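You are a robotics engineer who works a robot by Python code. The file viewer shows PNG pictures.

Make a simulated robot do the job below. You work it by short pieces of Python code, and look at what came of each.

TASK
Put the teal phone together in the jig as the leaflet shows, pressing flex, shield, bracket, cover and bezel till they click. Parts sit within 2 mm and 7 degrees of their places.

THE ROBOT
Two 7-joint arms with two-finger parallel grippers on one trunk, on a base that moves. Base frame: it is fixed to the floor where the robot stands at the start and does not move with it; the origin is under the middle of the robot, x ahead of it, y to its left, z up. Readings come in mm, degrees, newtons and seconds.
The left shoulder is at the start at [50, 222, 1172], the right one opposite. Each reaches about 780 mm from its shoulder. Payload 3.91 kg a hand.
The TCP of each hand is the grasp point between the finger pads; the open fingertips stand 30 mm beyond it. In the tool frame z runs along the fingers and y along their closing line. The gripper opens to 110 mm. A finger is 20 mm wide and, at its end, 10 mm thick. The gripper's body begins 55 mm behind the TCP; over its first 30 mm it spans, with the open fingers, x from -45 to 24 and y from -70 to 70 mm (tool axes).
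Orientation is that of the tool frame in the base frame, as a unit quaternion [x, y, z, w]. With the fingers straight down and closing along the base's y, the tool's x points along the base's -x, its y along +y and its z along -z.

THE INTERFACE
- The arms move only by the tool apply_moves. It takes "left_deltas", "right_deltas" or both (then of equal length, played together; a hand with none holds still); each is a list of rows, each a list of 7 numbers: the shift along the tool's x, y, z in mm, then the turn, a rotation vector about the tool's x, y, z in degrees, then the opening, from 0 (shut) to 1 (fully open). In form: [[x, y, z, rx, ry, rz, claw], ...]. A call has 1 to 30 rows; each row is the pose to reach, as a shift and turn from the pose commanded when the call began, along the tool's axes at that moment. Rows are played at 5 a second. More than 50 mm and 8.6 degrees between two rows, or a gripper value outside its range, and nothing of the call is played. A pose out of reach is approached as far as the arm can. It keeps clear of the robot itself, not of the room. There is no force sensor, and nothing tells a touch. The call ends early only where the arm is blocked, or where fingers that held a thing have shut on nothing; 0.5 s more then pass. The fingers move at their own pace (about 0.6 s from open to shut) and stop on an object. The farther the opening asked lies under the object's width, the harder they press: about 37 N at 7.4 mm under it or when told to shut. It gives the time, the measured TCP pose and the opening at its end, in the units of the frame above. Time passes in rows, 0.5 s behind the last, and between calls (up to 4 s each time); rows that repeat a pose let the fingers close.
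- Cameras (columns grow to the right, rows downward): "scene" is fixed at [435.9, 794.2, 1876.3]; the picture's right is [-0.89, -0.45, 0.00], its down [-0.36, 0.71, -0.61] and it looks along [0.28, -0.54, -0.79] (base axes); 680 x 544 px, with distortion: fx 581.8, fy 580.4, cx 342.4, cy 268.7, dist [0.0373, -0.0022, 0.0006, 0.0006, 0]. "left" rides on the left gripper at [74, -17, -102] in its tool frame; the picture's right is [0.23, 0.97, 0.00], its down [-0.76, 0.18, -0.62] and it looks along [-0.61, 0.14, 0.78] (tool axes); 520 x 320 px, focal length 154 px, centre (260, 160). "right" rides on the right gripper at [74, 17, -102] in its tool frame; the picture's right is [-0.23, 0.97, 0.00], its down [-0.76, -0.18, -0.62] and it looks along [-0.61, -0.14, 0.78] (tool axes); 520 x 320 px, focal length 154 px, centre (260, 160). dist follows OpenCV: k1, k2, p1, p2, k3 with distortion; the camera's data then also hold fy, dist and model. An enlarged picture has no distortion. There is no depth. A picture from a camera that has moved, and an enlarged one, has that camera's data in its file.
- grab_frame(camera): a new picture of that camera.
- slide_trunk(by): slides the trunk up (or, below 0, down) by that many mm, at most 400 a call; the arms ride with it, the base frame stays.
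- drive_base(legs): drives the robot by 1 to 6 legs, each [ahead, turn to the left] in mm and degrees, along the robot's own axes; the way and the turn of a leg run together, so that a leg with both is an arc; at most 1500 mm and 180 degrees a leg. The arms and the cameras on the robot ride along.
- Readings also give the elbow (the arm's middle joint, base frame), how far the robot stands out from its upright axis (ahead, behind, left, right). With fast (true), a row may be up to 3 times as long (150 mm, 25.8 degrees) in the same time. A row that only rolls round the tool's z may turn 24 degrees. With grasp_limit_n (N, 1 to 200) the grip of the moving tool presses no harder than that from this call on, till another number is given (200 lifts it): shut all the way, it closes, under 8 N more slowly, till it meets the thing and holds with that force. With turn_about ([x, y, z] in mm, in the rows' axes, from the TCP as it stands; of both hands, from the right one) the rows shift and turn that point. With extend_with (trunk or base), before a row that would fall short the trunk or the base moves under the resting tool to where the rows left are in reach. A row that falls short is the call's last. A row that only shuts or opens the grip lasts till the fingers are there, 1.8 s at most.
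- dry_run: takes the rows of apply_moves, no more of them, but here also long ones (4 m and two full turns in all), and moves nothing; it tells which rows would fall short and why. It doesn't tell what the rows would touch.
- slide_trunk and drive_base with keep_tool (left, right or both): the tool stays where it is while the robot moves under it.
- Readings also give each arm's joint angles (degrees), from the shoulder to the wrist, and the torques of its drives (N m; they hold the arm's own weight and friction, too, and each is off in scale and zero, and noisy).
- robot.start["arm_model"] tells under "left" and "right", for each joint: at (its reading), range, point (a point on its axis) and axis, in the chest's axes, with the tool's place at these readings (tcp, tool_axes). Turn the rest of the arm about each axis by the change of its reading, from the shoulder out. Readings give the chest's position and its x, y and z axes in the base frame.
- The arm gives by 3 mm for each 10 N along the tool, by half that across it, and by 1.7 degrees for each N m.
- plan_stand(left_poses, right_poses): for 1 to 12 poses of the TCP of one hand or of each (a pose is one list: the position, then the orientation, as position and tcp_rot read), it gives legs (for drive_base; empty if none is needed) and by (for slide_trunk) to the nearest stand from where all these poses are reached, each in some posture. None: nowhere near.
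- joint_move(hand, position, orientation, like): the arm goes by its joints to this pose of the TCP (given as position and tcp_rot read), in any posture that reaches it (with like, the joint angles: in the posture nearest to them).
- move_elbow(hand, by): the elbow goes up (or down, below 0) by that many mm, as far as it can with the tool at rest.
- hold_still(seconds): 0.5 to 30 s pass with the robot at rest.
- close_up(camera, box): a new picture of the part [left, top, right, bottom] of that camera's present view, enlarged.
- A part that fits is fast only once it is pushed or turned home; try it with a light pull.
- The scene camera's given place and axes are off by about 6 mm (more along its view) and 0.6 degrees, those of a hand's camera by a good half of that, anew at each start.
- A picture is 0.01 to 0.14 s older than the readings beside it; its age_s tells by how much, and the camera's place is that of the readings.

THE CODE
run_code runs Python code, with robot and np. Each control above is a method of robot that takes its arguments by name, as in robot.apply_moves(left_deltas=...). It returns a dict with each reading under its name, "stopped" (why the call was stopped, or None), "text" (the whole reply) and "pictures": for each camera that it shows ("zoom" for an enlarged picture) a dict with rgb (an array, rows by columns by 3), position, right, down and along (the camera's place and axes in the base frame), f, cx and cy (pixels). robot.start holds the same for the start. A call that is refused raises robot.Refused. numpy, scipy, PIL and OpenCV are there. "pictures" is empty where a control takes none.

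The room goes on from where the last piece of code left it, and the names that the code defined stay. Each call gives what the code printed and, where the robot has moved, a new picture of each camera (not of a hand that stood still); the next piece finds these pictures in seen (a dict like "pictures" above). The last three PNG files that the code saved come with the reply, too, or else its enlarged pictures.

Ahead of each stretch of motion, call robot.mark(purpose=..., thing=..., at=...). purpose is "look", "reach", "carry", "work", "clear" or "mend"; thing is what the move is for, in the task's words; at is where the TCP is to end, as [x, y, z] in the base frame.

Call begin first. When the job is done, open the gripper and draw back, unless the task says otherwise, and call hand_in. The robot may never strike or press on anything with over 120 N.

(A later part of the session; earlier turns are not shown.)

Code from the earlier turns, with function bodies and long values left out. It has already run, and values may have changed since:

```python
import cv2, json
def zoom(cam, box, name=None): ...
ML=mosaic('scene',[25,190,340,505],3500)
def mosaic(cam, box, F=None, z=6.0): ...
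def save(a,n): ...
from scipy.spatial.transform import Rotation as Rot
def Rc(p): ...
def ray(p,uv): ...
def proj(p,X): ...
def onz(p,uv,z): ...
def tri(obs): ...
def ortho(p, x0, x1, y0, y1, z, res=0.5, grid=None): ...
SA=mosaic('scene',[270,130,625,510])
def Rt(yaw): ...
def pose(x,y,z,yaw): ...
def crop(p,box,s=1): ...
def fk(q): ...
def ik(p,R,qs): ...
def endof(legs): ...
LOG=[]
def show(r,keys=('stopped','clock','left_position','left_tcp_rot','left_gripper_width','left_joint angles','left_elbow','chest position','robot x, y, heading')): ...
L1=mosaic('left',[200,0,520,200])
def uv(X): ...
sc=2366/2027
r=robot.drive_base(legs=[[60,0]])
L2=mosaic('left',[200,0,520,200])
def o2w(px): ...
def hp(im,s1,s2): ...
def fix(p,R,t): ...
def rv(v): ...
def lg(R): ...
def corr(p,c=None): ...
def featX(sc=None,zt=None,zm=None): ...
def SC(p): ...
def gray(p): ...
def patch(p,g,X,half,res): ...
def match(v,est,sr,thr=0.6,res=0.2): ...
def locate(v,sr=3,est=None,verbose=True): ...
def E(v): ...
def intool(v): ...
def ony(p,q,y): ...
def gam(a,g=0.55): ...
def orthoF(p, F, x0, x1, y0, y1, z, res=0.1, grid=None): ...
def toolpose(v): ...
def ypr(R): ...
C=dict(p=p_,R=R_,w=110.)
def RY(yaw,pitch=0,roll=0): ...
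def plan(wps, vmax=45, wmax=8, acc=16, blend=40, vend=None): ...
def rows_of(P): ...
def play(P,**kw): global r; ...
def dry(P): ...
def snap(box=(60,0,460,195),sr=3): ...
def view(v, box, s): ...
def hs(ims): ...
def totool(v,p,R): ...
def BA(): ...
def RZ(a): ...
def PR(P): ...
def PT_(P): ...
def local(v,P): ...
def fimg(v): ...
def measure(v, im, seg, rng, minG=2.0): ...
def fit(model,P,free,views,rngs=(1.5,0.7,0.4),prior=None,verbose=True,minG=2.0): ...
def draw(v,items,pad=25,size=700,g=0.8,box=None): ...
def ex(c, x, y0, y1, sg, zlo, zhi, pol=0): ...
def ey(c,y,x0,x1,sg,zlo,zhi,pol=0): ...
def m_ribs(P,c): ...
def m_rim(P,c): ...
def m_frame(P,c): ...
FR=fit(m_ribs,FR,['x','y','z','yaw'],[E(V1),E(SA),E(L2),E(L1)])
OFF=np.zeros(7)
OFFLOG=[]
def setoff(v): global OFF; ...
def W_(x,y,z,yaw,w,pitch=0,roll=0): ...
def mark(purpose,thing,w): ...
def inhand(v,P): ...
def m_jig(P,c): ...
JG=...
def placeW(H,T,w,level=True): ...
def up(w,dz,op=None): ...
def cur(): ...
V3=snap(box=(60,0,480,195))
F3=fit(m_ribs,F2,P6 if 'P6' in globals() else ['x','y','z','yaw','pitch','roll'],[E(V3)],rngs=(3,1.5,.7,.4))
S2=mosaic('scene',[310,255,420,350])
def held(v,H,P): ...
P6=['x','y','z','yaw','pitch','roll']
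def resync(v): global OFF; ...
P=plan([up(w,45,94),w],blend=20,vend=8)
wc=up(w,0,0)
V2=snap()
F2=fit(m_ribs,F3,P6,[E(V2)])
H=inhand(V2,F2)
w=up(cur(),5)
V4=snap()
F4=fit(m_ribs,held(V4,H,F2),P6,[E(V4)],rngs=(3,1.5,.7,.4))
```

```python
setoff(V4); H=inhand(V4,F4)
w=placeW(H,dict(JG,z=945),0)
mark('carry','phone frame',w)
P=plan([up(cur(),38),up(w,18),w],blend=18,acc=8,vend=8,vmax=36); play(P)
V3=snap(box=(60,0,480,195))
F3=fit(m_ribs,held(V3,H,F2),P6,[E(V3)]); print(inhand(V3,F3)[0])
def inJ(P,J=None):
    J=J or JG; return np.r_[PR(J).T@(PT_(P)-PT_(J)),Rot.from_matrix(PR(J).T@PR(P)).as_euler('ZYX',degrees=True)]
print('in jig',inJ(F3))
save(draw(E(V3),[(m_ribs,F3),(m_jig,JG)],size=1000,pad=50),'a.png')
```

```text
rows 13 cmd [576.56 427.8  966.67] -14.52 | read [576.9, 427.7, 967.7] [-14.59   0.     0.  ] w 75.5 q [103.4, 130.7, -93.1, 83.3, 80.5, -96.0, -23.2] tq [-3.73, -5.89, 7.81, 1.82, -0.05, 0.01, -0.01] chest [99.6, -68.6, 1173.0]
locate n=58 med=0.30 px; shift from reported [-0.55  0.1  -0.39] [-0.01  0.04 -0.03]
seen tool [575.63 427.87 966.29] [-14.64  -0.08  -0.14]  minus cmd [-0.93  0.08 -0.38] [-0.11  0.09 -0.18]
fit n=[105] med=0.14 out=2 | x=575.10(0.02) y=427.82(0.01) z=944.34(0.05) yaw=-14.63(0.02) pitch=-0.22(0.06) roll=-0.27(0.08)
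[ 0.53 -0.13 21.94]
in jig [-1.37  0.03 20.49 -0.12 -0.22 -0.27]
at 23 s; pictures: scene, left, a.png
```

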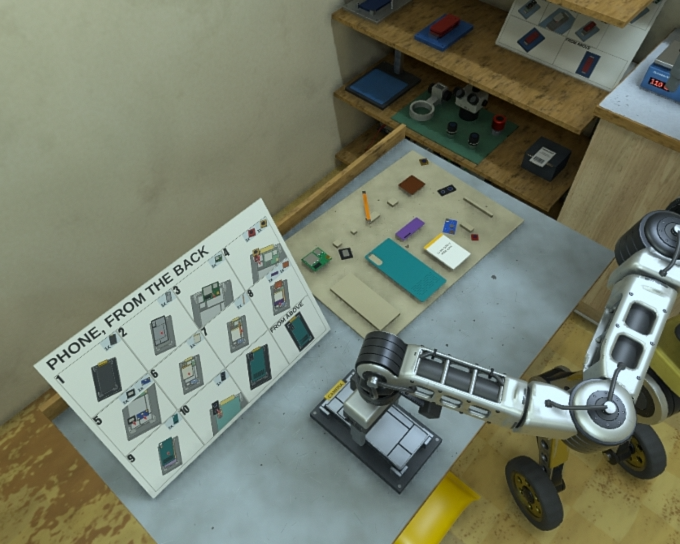

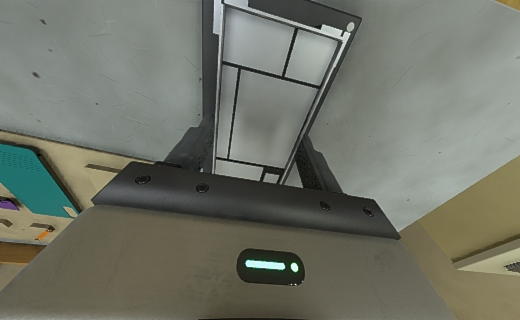

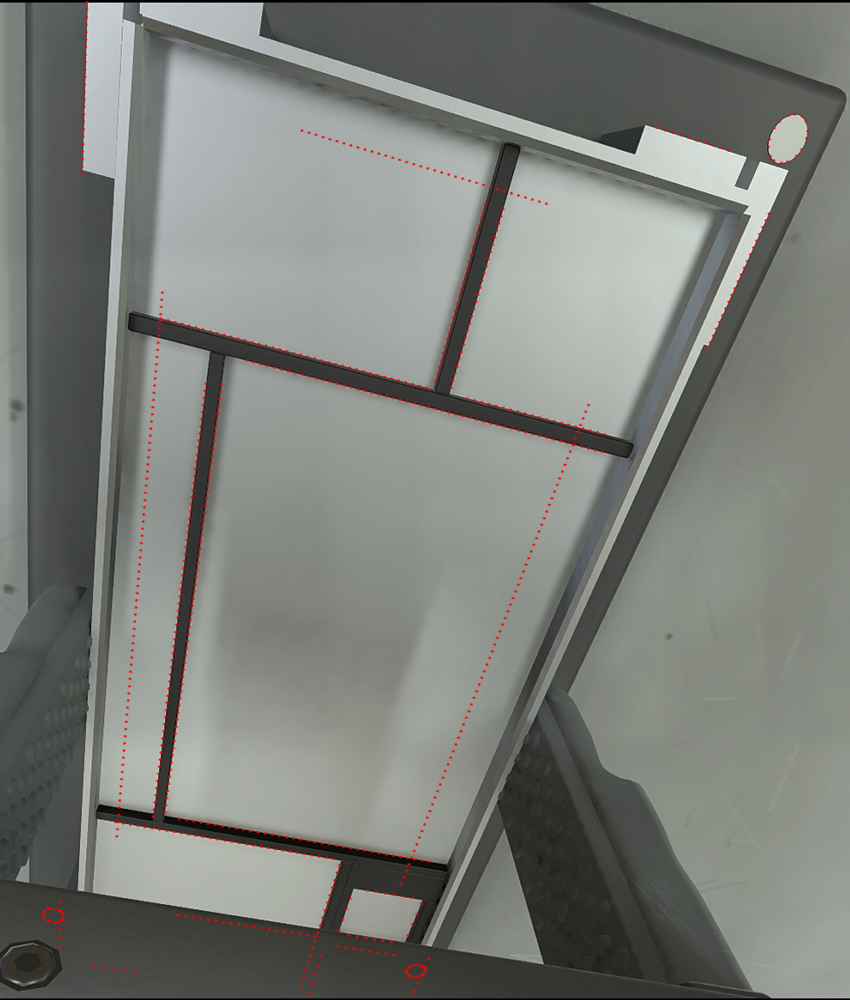

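```python
S2=mosaic('scene',[315,260,415,342])
def m_box(P,c):   # z is the top; outline plus the top edges of visible faces
    a,b,h=P['a'],P['b'],P['h']; m=P.get('m',1.5); pol=P.get('pol',0); S=[]
    for s in (1,-1):
        S+=[ex(c,s*a,-b+m,b-m,s,-h,0,pol),ey(c,s*b,-a+m,a-m,s,-h,0,pol)]
        if P.get('inner',False):
            S+=[ex(c,s*a,-b+m,b-m,s,0,0,0) if (c[0]-s*a)*s>0.12*c[2] else None, ey(c,s*b,-a+m,a-m,s,0,0,0) if (c[1]-s*b)*s>0.12*c[2] else None]
    return S
RS=dict(x=FR['x'],y=FR['y'],z=912.1,yaw=FR['yaw'],a=70,b=28,h=6,inner=True)
save(hs([draw(E(S2),[(m_box,RS)],size=800,pad=40),draw(E(V3),[(m_box,RS)],size=700,pad=60)]),'a.png')
```

```text
at 23 s; pictures: a.png
```

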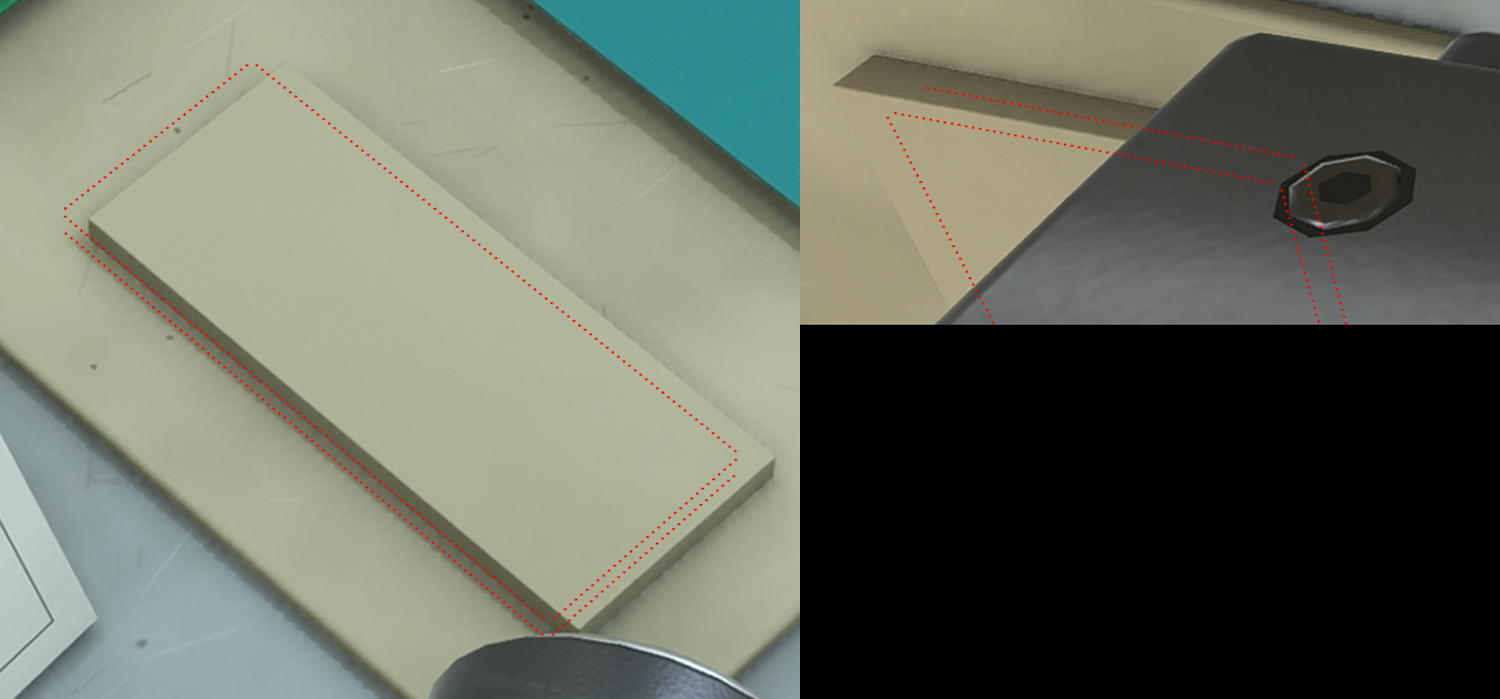

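```python
setoff(V3); H=inhand(V3,F3)
w=placeW(H,dict(JG,z=928.0),0,level=False)
mark('carry','phone frame',w)
play(plan([up(w,13.5),w],blend=2,acc=4,vend=2.5))
V5=snap(box=(60,0,480,195))
F5=fit(m_ribs,held(V5,H,F2),P6,[E(V5)]); print(inhand(V5,F5)[0],'in jig',inJ(F5))
# all loose parts, from the pictures taken so far
def init(px,yaw,z,**k):
    X=onz(E(SA),proj(SA,o2w(px)),z); return dict(x=X[0],y=X[1],z=z,yaw=yaw,pitch=0.,roll=0.,**k)
MB=init((681,134),-18.4,914.5,a=21.5,b=24,h=1.5,pol=[1,-.3,.3])
def vis(v,P,model):
    lv=local(v,P); u=proj(lv,[0,0,0]); return 0<u[0]<v['rgb'].shape[1] and 0<u[1]<v['rgb'].shape[0]
vs=[E(SA),E(L1),E(L2)]
MB=fit(m_box,MB,['x','y','z','yaw','a','b','h'],vs,rngs=(2.5,1.2,.6))
save(hs([draw(v,[(m_box,MB)],size=550) for v in vs]),'a.png')
```

```text
rows 5 cmd [577.93 427.31 950.32] -14.4 | read [578.2, 427.6, 952.8] [-14.59   0.38   0.3 ] w 75.5 q [104.1, 130.5, -96.1, 82.9, 79.9, -93.7, -22.9] tq [-3.57, -4.82, 6.88, 1.93, 0.03, 0.03, -0.05] chest [99.5, -68.7, 1173.0]
locate n=58 med=0.33 px; shift from reported [ 0.19 -0.65 -1.54] [-0.03  0.11  0.04]
seen tool [577.63 427.43 950.97] [-14.63   0.2    0.2 ]  minus cmd [-0.3   0.13  0.65] [-0.23  0.15 -0.11]
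fit n=[106] med=0.14 out=0 | x=577.05(0.02) y=427.53(0.01) z=929.09(0.05) yaw=-14.62(0.02) pitch=1.18(0.06) roll=0.00(0.08)
[ 0.51 -0.13 21.88] in jig [ 0.59  0.24  5.23 -0.11  1.18  0.  ]
fit n=[18, 10, 11] med=0.05 out=0 | x=841.10(0.07) y=152.12(0.07) z=915.26(0.21) yaw=-18.37(0.16) a=21.72(0.17) b=24.29(0.14) h=2.11(0.47)
at 24 s; pictures: scene, left, a.png
```

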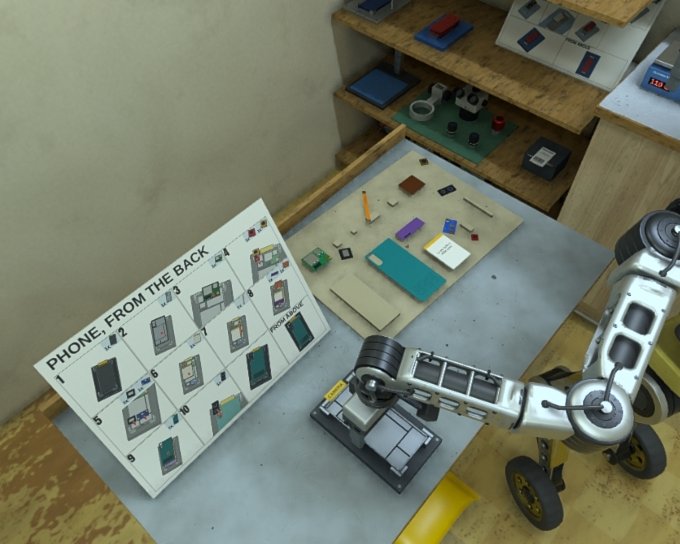

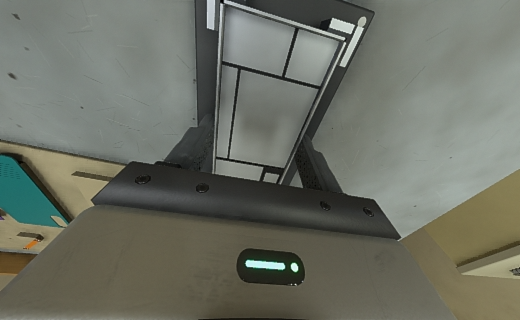

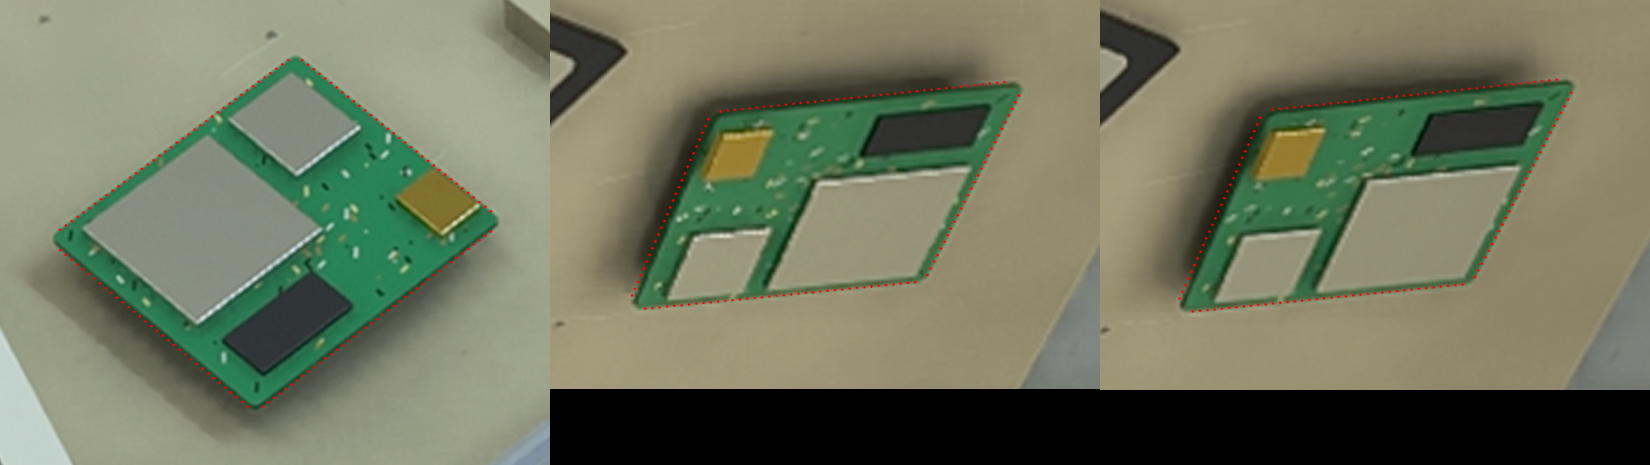

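```python
w=cur(); w[:3]+=PR(JG)@[-0.5,-0.25,-1.8]; w[3]+=0.1
mark('carry','phone frame',w)
play([(cur()+w)/2,w,up(w,0,88)])
V6=snap(box=(60,0,480,195))
F6=fit(m_ribs,dict(F5,pitch=0,z=927.5),P6,[E(V6)],rngs=(2,1,.5)); print('in jig',inJ(F6))
if abs(F6['pitch'])<0.3 and abs(F6['roll'])<0.4:
    g=PT_(MB)+PR(MB)@[-3,0,0]
    OFF=np.zeros(7); w=W_(g[0],g[1],960,MB['yaw'],58)
    mark('reach','main board',w)
    play(plan([up(cur(),45),[715,190,995,-17,64],up(w,22),w],blend=25,vend=8))
    V7=snap(); S3=mosaic('scene',[300,360,450,500])
    MB=fit(m_box,MB,['x','y','z','yaw','a','b','h'],[E(SA),E(L2),E(V7)],rngs=(1.2,.6,.4))
    FJ=fit(m_frame,dict(F6,pitch=0,roll=0),['x','y','z','yaw'],[E(V6),E(S3)]); print(inJ(FJ))
    save(hs([draw(E(V7),[(m_box,MB)],size=800,pad=120),draw(E(S3),[(m_frame,FJ)],size=800,pad=60)]),'a.png')
```

```text
rows 3 cmd [577.38 427.19 948.52] -14.3 | read [577.3, 427.1, 947.7] [-14.14   0.03   0.23] w 87.3 q [104.4, 130.9, -96.5, 83.2, 80.0, -93.2, -22.4] tq [-4.52, -6.21, 7.55, 1.84, -0.05, -0.1, -0.01] chest [99.6, -68.7, 1173.0]
locate n=49 med=0.37 px; shift from reported [-0.41 -0.57  0.22] [-0.13 -0.04  0.05]
seen tool [576.63 426.91 948.16] [-14.09  -0.16   0.1 ]  minus cmd [-0.76 -0.28 -0.36] [ 0.21 -0.21 -0.21]
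fit n=[103] med=0.13 out=0 | x=576.97(0.02) y=427.29(0.01) z=927.48(0.05) yaw=-14.50(0.02) pitch=0.04(0.06) roll=-0.14(0.08)
in jig [ 0.57 -0.02  3.62  0.01  0.04 -0.14]
rows 15 cmd [838.25 153.07 960.  ] -18.37 | read [838.5, 154.3, 960.3] [-18.19   0.13   0.1 ] w 59.6 q [93.6, 66.4, -104.0, 39.2, 99.0, -84.6, -7.0] tq [8.38, -2.37, 4.9, 0.03, 0.06, 0.04, -0.04] chest [101.2, -69.2, 1171.4]
locate n=28 med=0.28 px; shift from reported [-0.17  0.13 -1.11] [-0.03  0.02 -0.04]
seen tool [837.82 154.24 959.81] [-18.33   0.06   0.01]  minus cmd [-0.43  1.17 -0.19] [0.04 0.06 0.01]
fit n=[18, 12, 40] med=0.13 out=0 | x=841.07(0.04) y=152.15(0.02) z=915.12(0.13) yaw=-18.41(0.06) a=21.91(0.06) b=24.37(0.03) h=1.71(0.22)
fit n=[131, 115] med=0.18 out=3 | x=576.99(0.01) y=427.30(0.01) z=927.44(0.02) yaw=-14.50(0.01)
[ 0.59 -0.01  3.58  0.01  0.    0.  ]
at 28 s; pictures: scene, left, a.png
```

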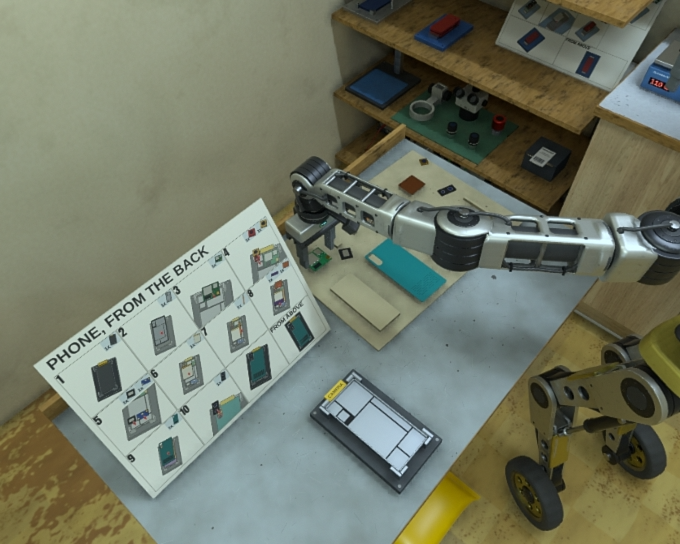

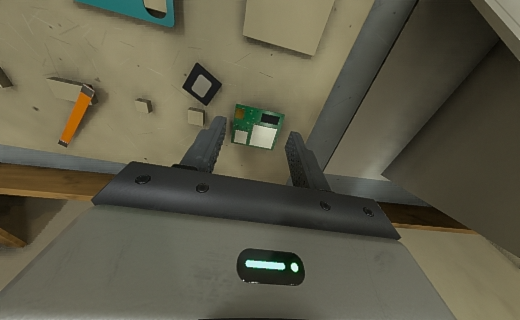

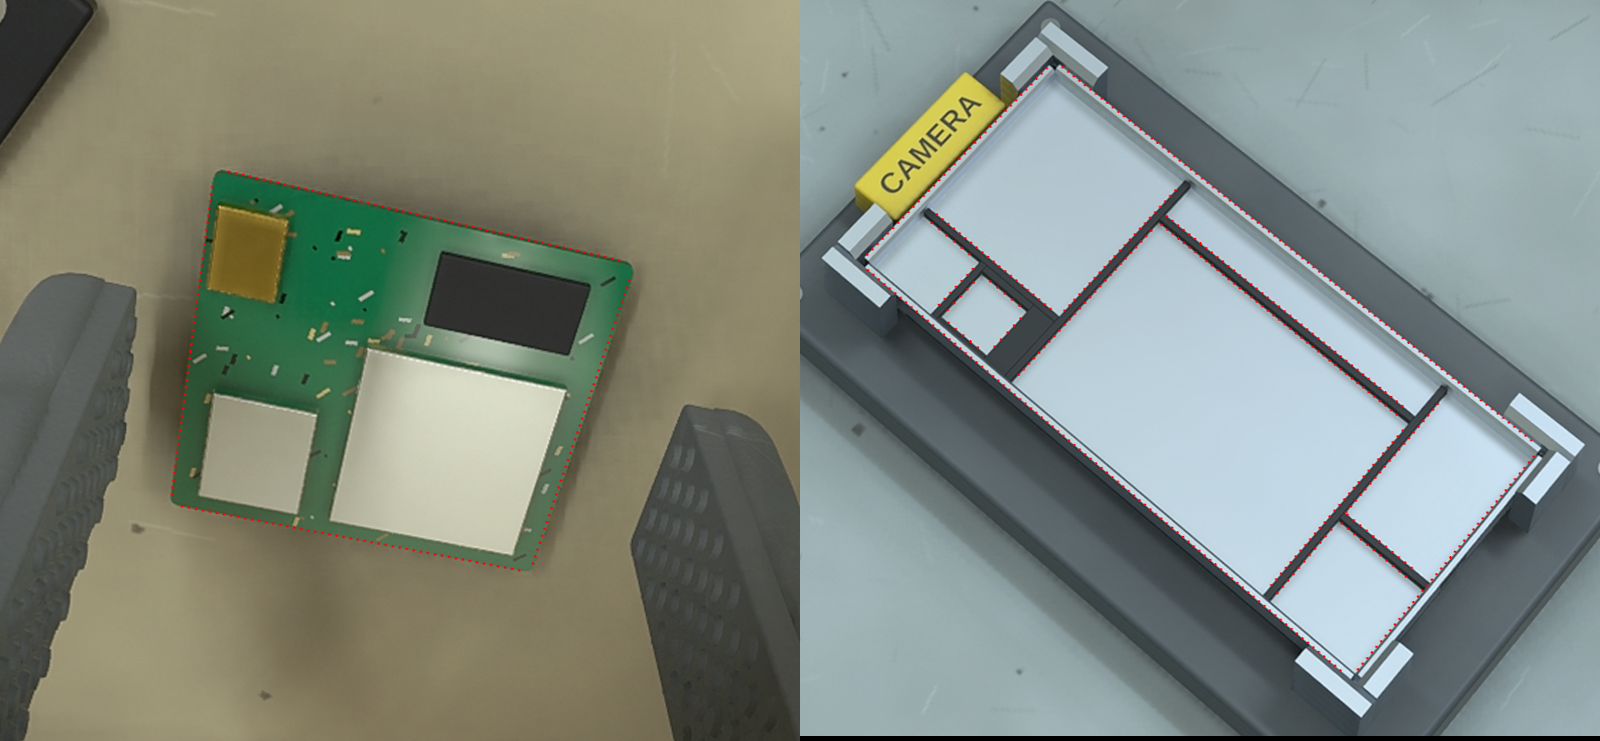

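```python
MB.update(a=21.9,b=24.4,h=1.2,z=915.2)
def m_top(P,c,rects):
    S=[]
    for (x,y,a,b,z,pol) in rects:
        for s in (1,-1): S+=[([x+s*a,y-b+1,z],[x+s*a,y+b-1,z],[s,0,0],pol),([x-a+1,y+s*b,z],[x+a-1,y+s*b,z],[0,s,0],pol)]
    return S
setoff(V7)
g=PT_(MB)+PR(MB)@[-3,0,0]; w=W_(g[0],g[1],942.4,MB['yaw'],58)
mark('reach','main board',w)
play(list(plan([w],acc=6,vend=4))+[w,up(w,0,0),up(w,0,0)],grasp_limit_n=12)
V8=snap(); M1=fit(m_box,MB,['x','y','yaw'],[E(V8)]); H=inhand(V8,M1); print(H[0])
w=up(cur(),4); mark('carry','main board',w)
play(plan([w],acc=3))
V9=snap(); M2=fit(m_box,held(V9,H,M1),P6,[E(V9)],rngs=(3,1.5,.7,.4)); print(inhand(V9,M2)[0])
save(draw(E(V9),[(m_box,M2)],size=700,pad=100),'a.png')
```

```text
rows 7 cmd [838.66 151.93 942.59] -18.45 | read [838.5, 151.6, 942.3] [-18.3    0.02   0.11] w 48.5 q [90.5, 65.7, -103.4, 38.3, 100.2, -82.3, -7.4] tq [8.62, -0.29, 4.6, -0.2, 0.04, -0.01, -0.03] chest [101.3, -69.3, 1171.4]
locate n=22 med=0.29 px; shift from reported [ 0.71 -0.01  0.15] [-0.03  0.1  -0.02]
seen tool [838.73 152.34 942.09] [-18.36  -0.03  -0.04]  minus cmd [ 0.07  0.41 -0.5 ] [ 0.09  0.03 -0.03]
fit n=[43] med=0.57 out=3 | x=840.79(0.02) y=151.56(0.03) yaw=-18.28(0.07)
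[-2.19 -0.07 26.89]
rows 3 cmd [838.66 151.93 946.59] -18.45 | read [839.9, 153.0, 946.2] [-18.19   0.02   0.11] w 48.5 q [90.9, 65.5, -103.2, 37.9, 99.9, -82.8, -7.5] tq [9.11, -1.18, 4.49, 0.12, -0.06, -0.06, 0.01] chest [101.3, -69.3, 1171.4]
locate n=25 med=0.23 px; shift from reported [ 0.82  0.29 -0.77] [-0.06 -0.03  0.06]
seen tool [839.41 152.23 945.73] [-18.34  -0.02  -0.06]  minus cmd [ 0.75  0.3  -0.86] [ 0.1   0.05 -0.05]
fit n=[43] med=0.09 out=6 | x=841.38(0.08) y=151.43(0.03) z=919.04(0.15) yaw=-18.41(0.09) pitch=-0.29(0.14) roll=-0.34(0.20)
[-2.11 -0.11 26.69]
at 31 s; pictures: scene, left, a.png
```

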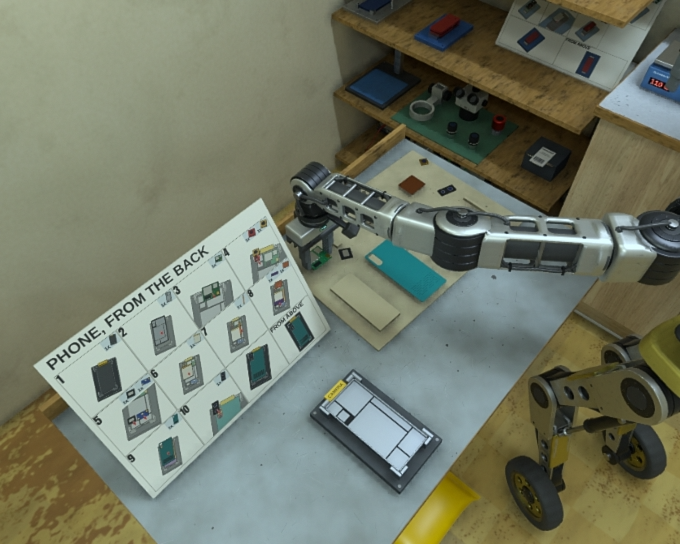

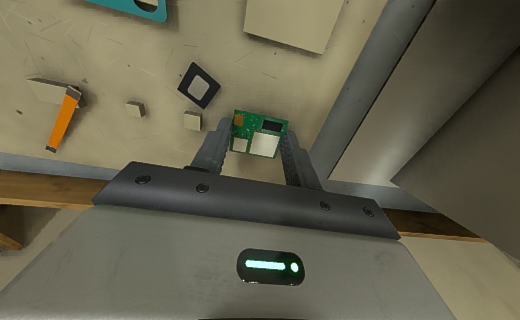

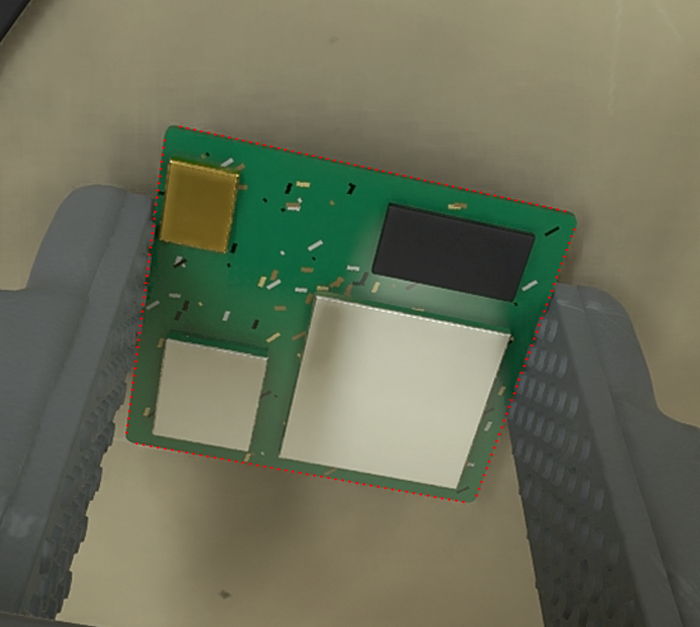

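```python
def atF(x,y,z,yaw=0,F=None):
    F=F or FJ; p=PT_(F)+PR(F)@[x,y,z]; return dict(x=p[0],y=p[1],z=p[2],yaw=F['yaw']+yaw,pitch=0.,roll=0.)
def boxpts(x0,x1,y0,y1,z0,z1): return np.array([[x,y,z] for x in (x0,x1) for y in (y0,y1) for z in (z0,z1)],float)
def masked(v,parts=(),fingers=True,grow=3):
    e=E(v); m=np.zeros(v['rgb'].shape[:2],np.uint8)
    def hull(cam,X): cv2.fillConvexPoly(m,cv2.convexHull(np.int32(proj(cam,X))),1)
    if v['cam']=='left':
        t=intool(v); hw=v['r']['left_gripper_width']/2
        if fingers:
            for s in (1,-1):
                hull(t,boxpts(-10,10,s*(hw+.3),s*(hw+11),-55,30)); hull(t,boxpts(-10,10,s*(hw+.3),s*(hw+19),-55,12))
        k=v['f']/154.4
        cv2.fillConvexPoly(m,np.int32([[(x-260)*k+v['cx'],(y-160)*k+v['cy']] for x,y in [(130,158),(375,194),(410,250),(60,250),(85,195)]]),1)
    for P in parts: hull(local(e,P),boxpts(-P['a'],P['a'],-P['b'],P['b'],-P['h'],P.get('top',0)))
    e['mask']=cv2.dilate(m,np.ones((2*grow+1,2*grow+1),np.uint8)); return e
def check(model,P,T,free=('x','y','yaw'),fm=None,size=800,pad=150,others=()):
    global H,VL,PL,FL
    VL=snap(box=(60,0,480,195))
    PL=fit(model,held(VL,H,P),list(free),[masked(VL)],rngs=(1.2,.6,.4)); H2=inhand(VL,PL); print('in hand',H2[0],'change',H2[0]-H[0],lg(H2[1]@H[1].T)); H=H2
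    FL=fit(fm or m_frame,FJ,['x','y','yaw'],[masked(VL,[PL]+list(others),grow=6)],rngs=(.8,.4))
    p,R=toolpose(VL)
    print('frame moved',inJ(FL,FJ)[[0,1,3]],'| part - target',inJ(PL,T),'| tips over floor',round(p[2]-30-FJ['z'],2))
    setoff(VL)
    lv=local(E(VL),PL); A=np.concatenate([proj(lv,[s[0],s[1]]) for s in model(PL,lv['position']) if s is not None])
    save(draw(E(VL),[(model,PL),(fm or m_frame,FL)],size=size,box=[*(A.min(0)-pad),*(A.max(0)+pad)]),'a.png')
def carry(w,lift=36,via=(),drop=18): return play(plan([up(cur(),lift)]+list(via)+[up(w,drop),w],blend=18,acc=8,vend=7,vmax=36))
H=inhand(V9,M2); MB['top']=2.5
TM=atF(55.5+.15,-11-.15,5.5+3.3)
OFF=np.array([-.7,0,-.3,0,0,0,0.])
w=up(placeW(H,TM,0),6); mark('carry','main board',w)
carry(w,via=[[715,200,985,-17,0]])
check(m_box,MB,TM)
```

```text
rows 16 cmd [626.75 403.2  969.23] -14.43 | read [626.4, 403.4, 970.9] [-14.48   0.21  -0.14] w 48.5 q [103.2, 121.5, -94.9, 77.8, 82.0, -95.0, -19.0] tq [-2.01, -4.86, 7.48, 1.98, -0.01, 0.0, 0.0] chest [100.6, -69.8, 1172.1]
locate n=94 med=0.24 px; shift from reported [-0.36 -0.95 -1.53] [-0.04 -0.12  0.08]
seen tool [625.33 403.56 969.24] [-14.43   0.12  -0.21]  minus cmd [-1.42  0.36  0.01] [ 0.    0.12 -0.21]
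fit n=[28] med=0.21 out=2 | x=627.26(0.02) y=402.83(0.04) yaw=-14.39(0.07)
in hand [-2.1  -0.13 26.69] change [ 0.01 -0.02  0.  ] [ 0.  -0.  -0.1]
fit n=[59] med=0.10 out=0 | x=576.99(0.01) y=427.31(0.01) yaw=-14.49(0.02)
frame moved [0.   0.01 0.01] | part - target [-0.85  0.05  6.3   0.11 -0.15 -0.5 ] | tips over floor 11.8
at 35 s; pictures: scene, left, a.png
```

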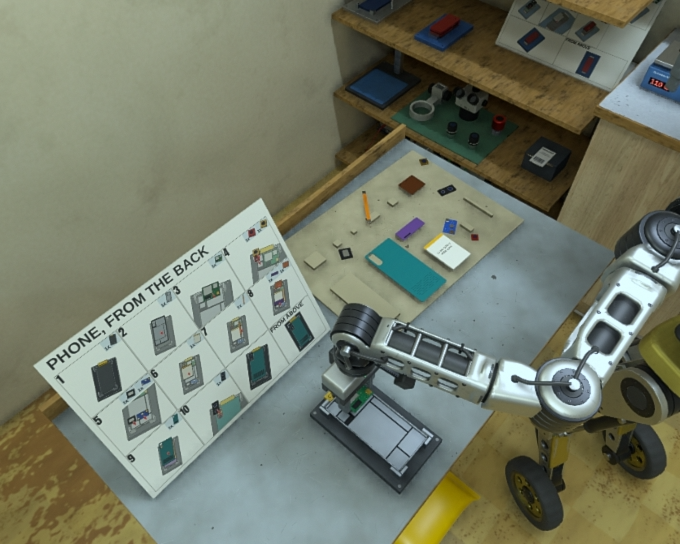

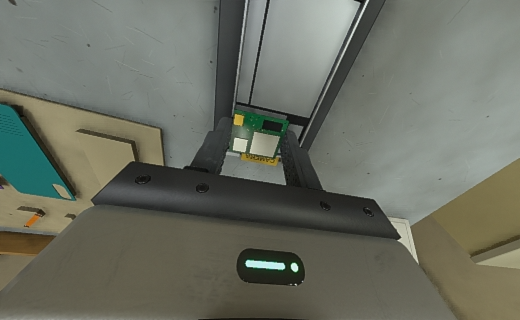

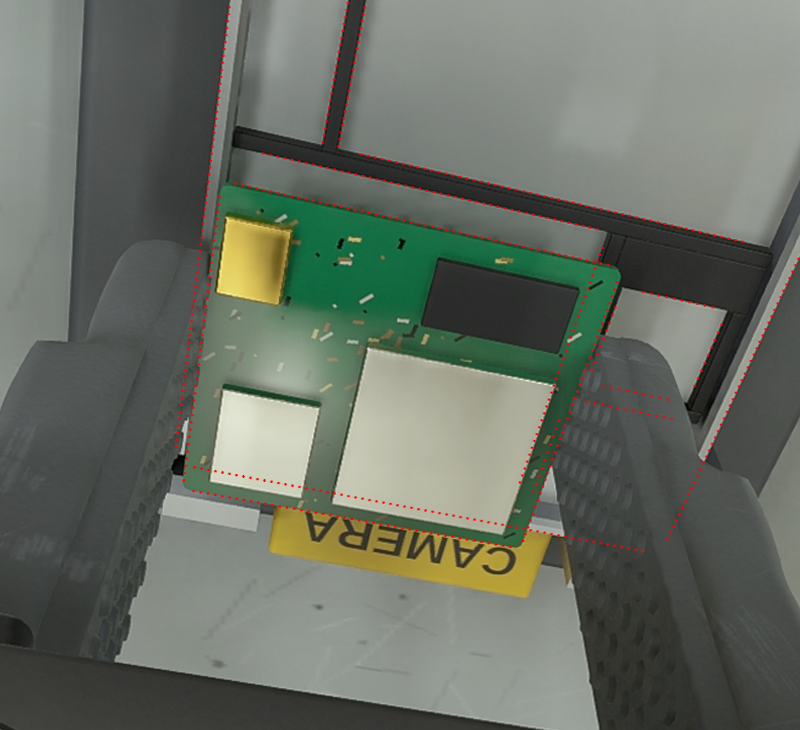

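```python
ml=E(ML); print('post end',onz(local(ml,FJ),(1723*sc,978*sc),8.6),onz(local(ml,FJ),(1868*sc,1434*sc),8.6))
def lower(T,n=3):
    w=placeW(H,T,C['w']); c=cur(); w[5:]=c[5:]
    p,R=toolpose(VL); d=inJ(PL,T); w[:3]=c[:3]+PT_(T)-PT_(PL); w[3]=c[3]-d[3]
    P=[]
    for s in np.linspace(0,1,n+1)[1:]:
        q=c+(w-c)*min(1,s*n/max(1,n-1.5)); q[2]=c[2]+(w[2]-c[2])*(1-(1-s)**1.6); P.append(q)
    return w,P
w,P=lower(TM); mark('carry','main board',w); play(P)
check(m_box,MB,TM,size=600)
```

```text
post end [ 66.27 -43.74   8.6 ] [-68.63  44.85   8.6 ]
rows 3 cmd [627.57 402.94 962.93] -14.54 | read [630.0, 404.2, 965.2] [-14.48   0.21  -0.14] w 48.5 q [105.0, 121.3, -96.4, 77.4, 81.0, -94.8, -19.1] tq [-2.34, -5.33, 7.24, 2.02, 0.03, 0.03, -0.01] chest [100.6, -69.9, 1172.3]
locate n=90 med=0.27 px; shift from reported [0.59 0.03 0.42] [-0.05  0.01  0.04]
seen tool [627.52 403.19 963.92] [-14.44   0.11  -0.18]  minus cmd [-0.05  0.25  0.99] [ 0.1   0.11 -0.18]
fit n=[29] med=0.14 out=3 | x=629.49(0.02) y=402.55(0.07) yaw=-14.44(0.07)
in hand [-2.12 -0.05 26.69] change [-0.02  0.08 -0.  ] [-0.    0.    0.04]
fit n=[59] med=0.12 out=0 | x=577.00(0.01) y=427.32(0.01) yaw=-14.49(0.02)
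frame moved [0.01 0.03 0.01] | part - target [ 1.38  0.33  0.98  0.06 -0.16 -0.47] | tips over floor 6.48
at 36 s; pictures: scene, left, a.png
```

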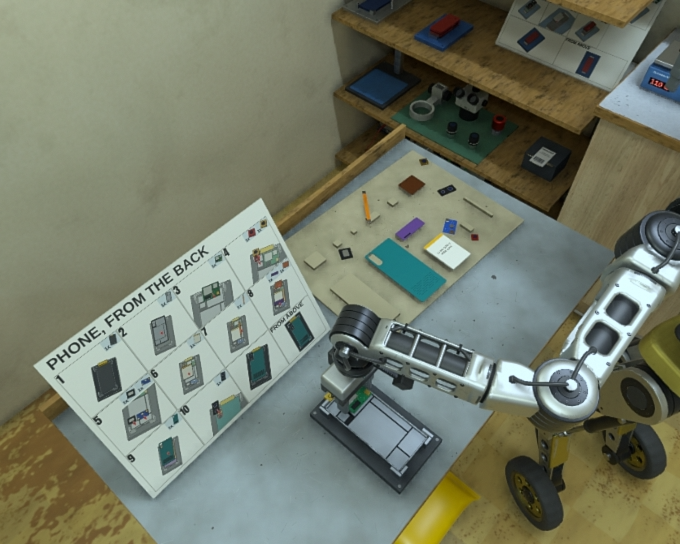

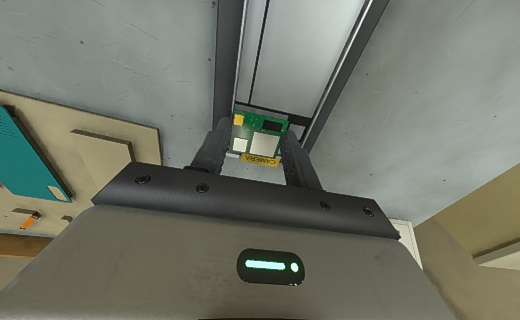

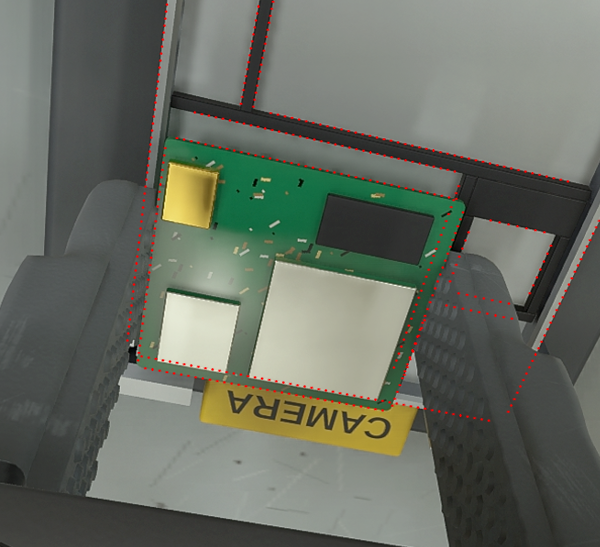

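```python
def hold(s=0.5):
    global r
    r=robot.hold_still(seconds=s); r.pop('pictures',None); LOG.append(r); print('held',r['clock'],r['left_position'],r['left_gripper_width'],r['left_joint angles'],r['left_joint torques'],r['chest position'])
print([l['clock'] for l in LOG[-3:]])
hold(0.8)
check(m_box,MB,TM,size=300)
for c,o in OFFLOG: print(c['p'],o)
```

```text
[31.4, 34.9, 35.8]
held 36.6 [630.0, 404.2, 965.0] 48.5 [105.0, 121.3, -96.4, 77.4, 81.0, -94.8, -19.1] [-2.22, -6.53, 7.43, 1.74, 0.01, -0.04, -0.05] [100.6, -69.8, 1172.3]
locate n=88 med=0.24 px; shift from reported [ 0.63 -0.06  0.3 ] [-0.05  0.01  0.03]
seen tool [627.46 403.11 963.7 ] [-14.41   0.11  -0.19]  minus cmd [-0.1   0.16  0.78] [ 0.12  0.11 -0.19]
fit n=[28] med=0.13 out=2 | x=629.40(0.02) y=402.33(0.04) yaw=-14.39(0.06)
in hand [-2.12 -0.18 26.69] change [ 0.   -0.13  0.  ] [ 0.   -0.   -0.03]
fit n=[60] med=0.12 out=0 | x=577.00(0.01) y=427.31(0.01) yaw=-14.49(0.02)
frame moved [0.01 0.01 0.01] | part - target [ 1.35  0.1   0.77  0.11 -0.17 -0.48] | tips over floor 6.26
[705.4 198.6 988. ] [-0.28  1.07  0.17  0.04  0.   -0.    0.24]
[712.62 203.13 944.  ] [ 0.43 -0.35  0.24  0.    0.    0.17 -0.04]
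[576.56 427.8  966.67] [-0.93  0.08 -0.38 -0.11  0.    0.09 -0.18]
[838.25 153.07 960.  ] [-0.43  1.17 -0.19  0.04  0.    0.06  0.01]
[626.75 403.2  969.23] [-1.42  0.36  0.01  0.    0.    0.12 -0.21]
[627.57 402.94 962.93] [-0.05  0.25  0.99  0.1   0.    0.11 -0.18]
[627.57 402.94 962.93] [-0.1   0.16  0.78  0.12  0.    0.11 -0.19]
at 37 s; pictures: scene, a.png
```

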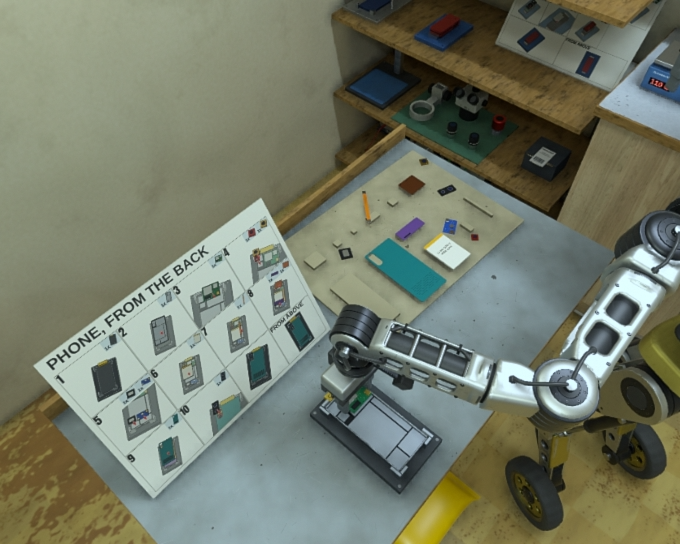

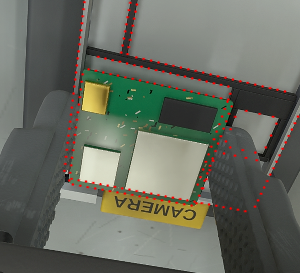

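```python
def nudge(T,gain=1.0,dz=True):
    w=cur(); d=PT_(T)-PT_(PL); w[:2]+=gain*d[:2]
    if dz: w[2]+=d[2]
    e=inJ(PL,T)[3]
    if abs(e)>0.15: w[3]-=e*gain
    play([w,w])
nudge(TM,0.85)
check(m_box,MB,TM,size=300)
```

```text
rows 2 cmd [626.44 403.14 962.16] -14.54 | read [627.2, 403.3, 964.1] [-14.48   0.1   -0.13] w 48.5 q [104.9, 121.5, -96.4, 77.5, 81.1, -94.7, -19.2] tq [-2.76, -4.73, 6.44, 1.86, -0.05, -0.15, -0.06] chest [100.5, -70.0, 1172.4]
locate n=88 med=0.26 px; shift from reported [ 0.85 -0.51 -0.45] [-0.08  0.06  0.07]
seen tool [626.65 403.13 963.59] [-14.43  -0.    -0.22]  minus cmd [ 0.22 -0.01  1.43] [ 0.11 -0.   -0.22]
fit n=[29] med=0.16 out=4 | x=628.68(0.02) y=402.50(0.05) yaw=-14.41(0.07)
in hand [-2.12 -0.01 26.69] change [-0.    0.17 -0.  ] [0.   0.   0.01]
fit n=[60] med=0.12 out=0 | x=576.89(0.01) y=427.27(0.01) yaw=-14.52(0.02)
frame moved [-0.09 -0.05 -0.02] | part - target [ 0.61  0.08  0.66  0.09 -0.28 -0.51] | tips over floor 6.15
at 37 s; pictures: scene, a.png
```

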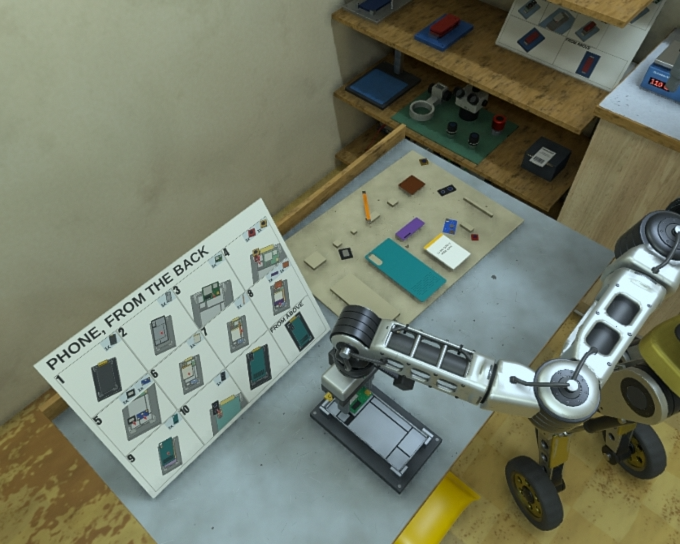

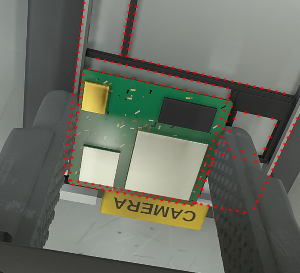

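```python
TM=atF(55.5+.1,-11-.15,6.5+3.3)
w=cur(); w[:3]+=PR(FJ)@[-0.35,-0.05,1.4]; play([w,w])
check(m_box,MB,TM,size=300)
lv=local(E(VL),FJ); u=proj(lv,[10,-37,5]); u2=proj(lv,[0,37,5])
save(hs([crop(VL,[u[0]-50,u[1]-40,u[0]+50,u[1]+40],6)['rgb'],crop(VL,[u2[0]-60,u2[1]-40,u2[0]+40,u2[1]+40],6)['rgb']]),'a.png')
for y,z in [(38,5),(37,6),(36,5),(36,4),(36,0)]: print(y,z,(proj(lv,[10,-y,z])-u+[50,40])*6,(proj(lv,[0,y,z])-u2+[60,40])*6+[600,0])
```

```text
rows 2 cmd [626.08 403.18 963.56] -14.54 | read [626.8, 403.4, 964.2] [-14.48   0.21  -0.14] w 48.5 q [104.9, 121.5, -96.4, 77.6, 81.1, -94.8, -19.1] tq [-2.78, -5.18, 7.34, 2.09, -0.04, -0.04, -0.03] chest [100.5, -69.9, 1172.3]
locate n=86 med=0.31 px; shift from reported [ 0.81 -0.41 -0.39] [-0.1   0.05  0.08]
seen tool [626.24 403.28 963.62] [-14.37   0.09  -0.26]  minus cmd [0.16 0.09 0.06] [ 0.17  0.09 -0.26]
fit n=[28] med=0.12 out=4 | x=628.18(0.02) y=402.46(0.05) yaw=-14.33(0.07)
in hand [-2.12 -0.18 26.69] change [ 0.   -0.17  0.  ] [ 0.   -0.   -0.02]
fit n=[60] med=0.13 out=0 | x=576.89(0.01) y=427.29(0.01) yaw=-14.52(0.02)
frame moved [-0.09 -0.04 -0.02] | part - target [ 0.18 -0.08 -0.32  0.17 -0.19 -0.55] | tips over floor 6.18
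38 5 [253.93 228.34] [1000.67  250.86]
37 6 [294.55 249.08] [976.13 250.98]
36 5 [345.97 251.64] [919.24 229.12]
36 4 [351.04 242.61] [903.55 218.34]
36 0 [370.68 207.65] [842.76 176.53]
at 38 s; pictures: scene, a.png
```

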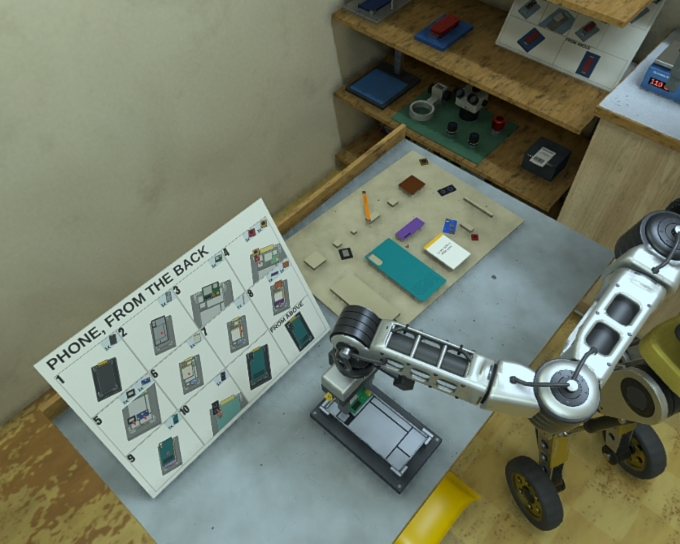

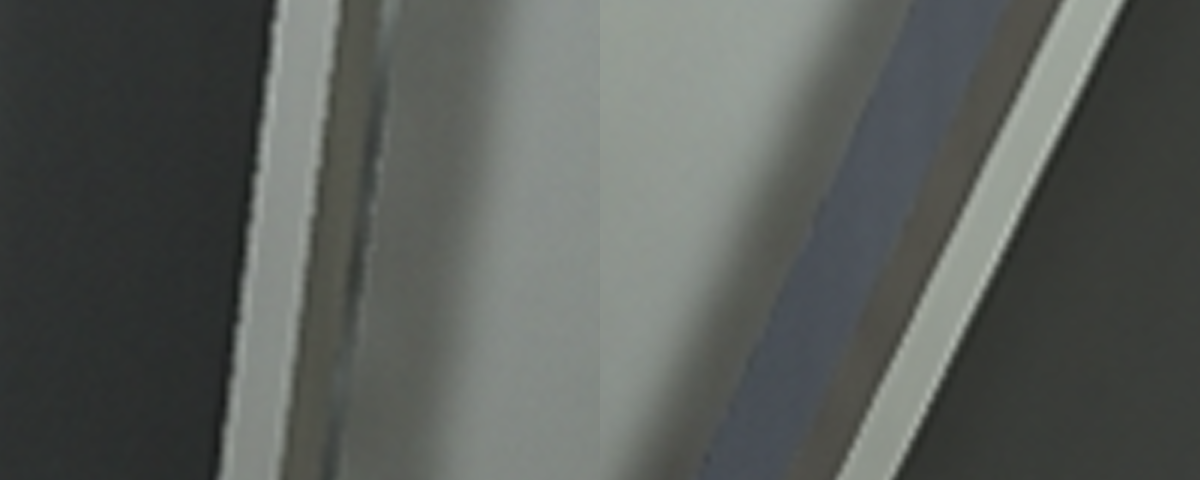

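```python
def seated(model,P,T,free=('x','y','yaw'),size=700,pad=110,rngs=(1.5,.7,.4)):
    global VL,PL
    VL=snap(box=(60,0,480,195))
    PL=fit(model,dict(P,**T),list(free),[masked(VL)],rngs=rngs); print('part - place',inJ(PL,T))
    save(draw(E(VL),[(model,dict(P,**T))],size=size,pad=pad),'a.png')
FJ.update(x=FL['x'],y=FL['y'],yaw=FL['yaw'])
w=up(cur(),0,55); mark('clear','main board',w); play([w])
seated(m_box,MB,atF(55.5,-11,1.2),P6)
```

```text
rows 1 cmd [626.08 403.18 963.56] -14.54 | read [626.7, 403.4, 964.1] [-14.48   0.21  -0.14] w 55.2 q [104.9, 121.5, -96.4, 77.6, 81.1, -94.8, -19.1] tq [-2.4, -5.93, 7.34, 1.83, -0.01, -0.02, -0.01] chest [100.6, -69.9, 1172.3]
locate n=86 med=0.27 px; shift from reported [ 0.06 -0.27 -0.29] [0.02 0.   0.05]
seen tool [626.16 403.26 963.58] [-14.4    0.12  -0.23]  minus cmd [0.07 0.08 0.03] [ 0.14  0.12 -0.23]
fit n=[41] med=0.10 out=0 | x=627.06(0.06) y=402.89(0.03) z=930.91(0.12) yaw=-14.43(0.11) pitch=1.73(0.12) roll=0.26(0.25)
part - place [-0.81 -0.04  2.27  0.09  1.73  0.26]
at 38 s; pictures: scene, left, a.png
```

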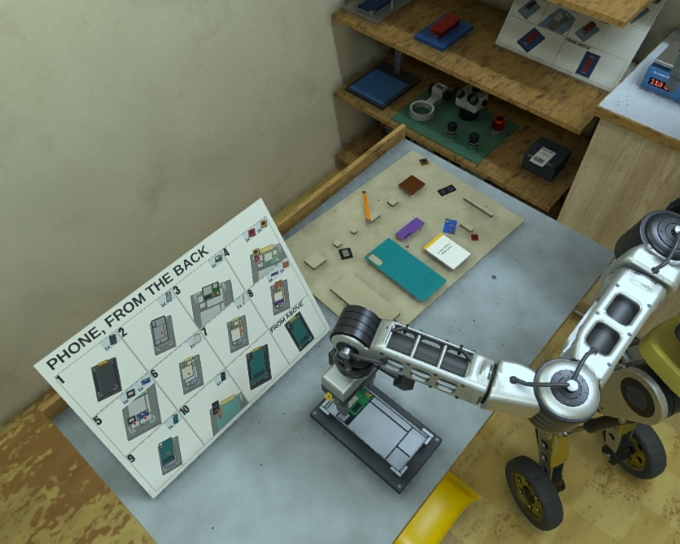

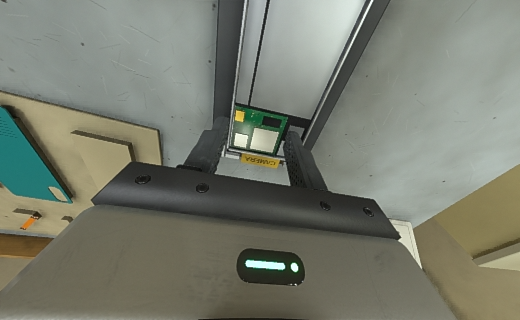

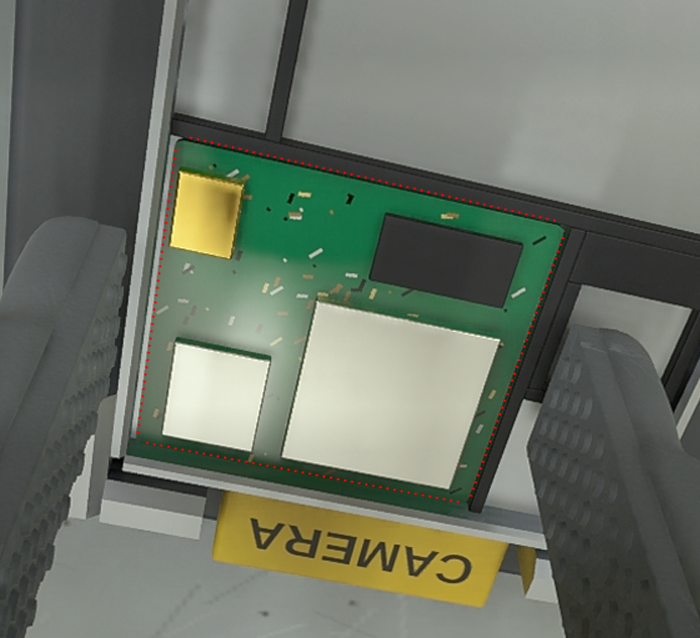

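```python
def rects(P,names,pols):
    return m_top(P,None,[(P[n+'x'],P[n+'y'],P[n+'a'],P[n+'b'],P[n+'z'],p) for n,p in zip(names,pols)])
def m_mb(P,c): return rects(P,['c1','c2','g'],[-1,-1,[-1,0,0]])
v7=local(E(V7),MB); lv=v7; A=np.concatenate([proj(lv,[s[0],s[1]]) for s in m_box(dict(MB,h=1.71),lv['position'])]); lo=A.min(0)-120; s_=800/max(A.max(0)+120-lo)
for n,q1,q2 in [('c1',(368,349),(513,555)),('c2',(213,396),(300,514)),('g',(219,207),(276,301))]:
    a=onz(v7,np.array(q1)/s_+lo,1.6); b=onz(v7,np.array(q2)/s_+lo,1.6)
    MB.update({n+'x':(a[0]+b[0])/2,n+'y':(a[1]+b[1])/2,n+'a':abs(a[0]-b[0])/2,n+'b':abs(a[1]-b[1])/2,n+'z':1.6})
MB=fit(m_mb,MB,[n+k for n in ('c1','c2','g') for k in 'xyabz'],[E(SA),E(L2),E(V7)],rngs=(.8,.4))
T=atF(55.5,-11,1.2)
PL=fit(m_mb,dict(MB,**T),P6,[masked(VL)]); print(inJ(PL,T))
save(draw(E(VL),[(m_mb,PL),(m_box,PL)],size=600,pad=50),'a.png')
```

```text
fit n=[16, 13, 34] med=0.14 out=0 | c1x=6.45(0.08) c1y=8.62(0.03) c1a=12.45(0.03) c1b=12.36(0.02) c1z=1.30(0.14) c2x=11.43(0.10) c2y=-14.45(0.03) c2a=7.49(0.04) c2b=6.44(0.03) c2z=1.33(0.16) gx=-14.09(0.08) gy=-19.43(0.03) ga=5.05(0.05) gb=4.07(0.03) gz=1.37(0.15)
fit n=[35] med=0.17 out=5 | x=628.62(0.13) y=402.34(0.03) z=927.75(0.24) yaw=-14.30(0.17) pitch=-0.18(0.24) roll=0.32(0.32)
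[ 0.83 -0.18 -0.89  0.22 -0.18  0.32]
at 38 s; pictures: a.png
```

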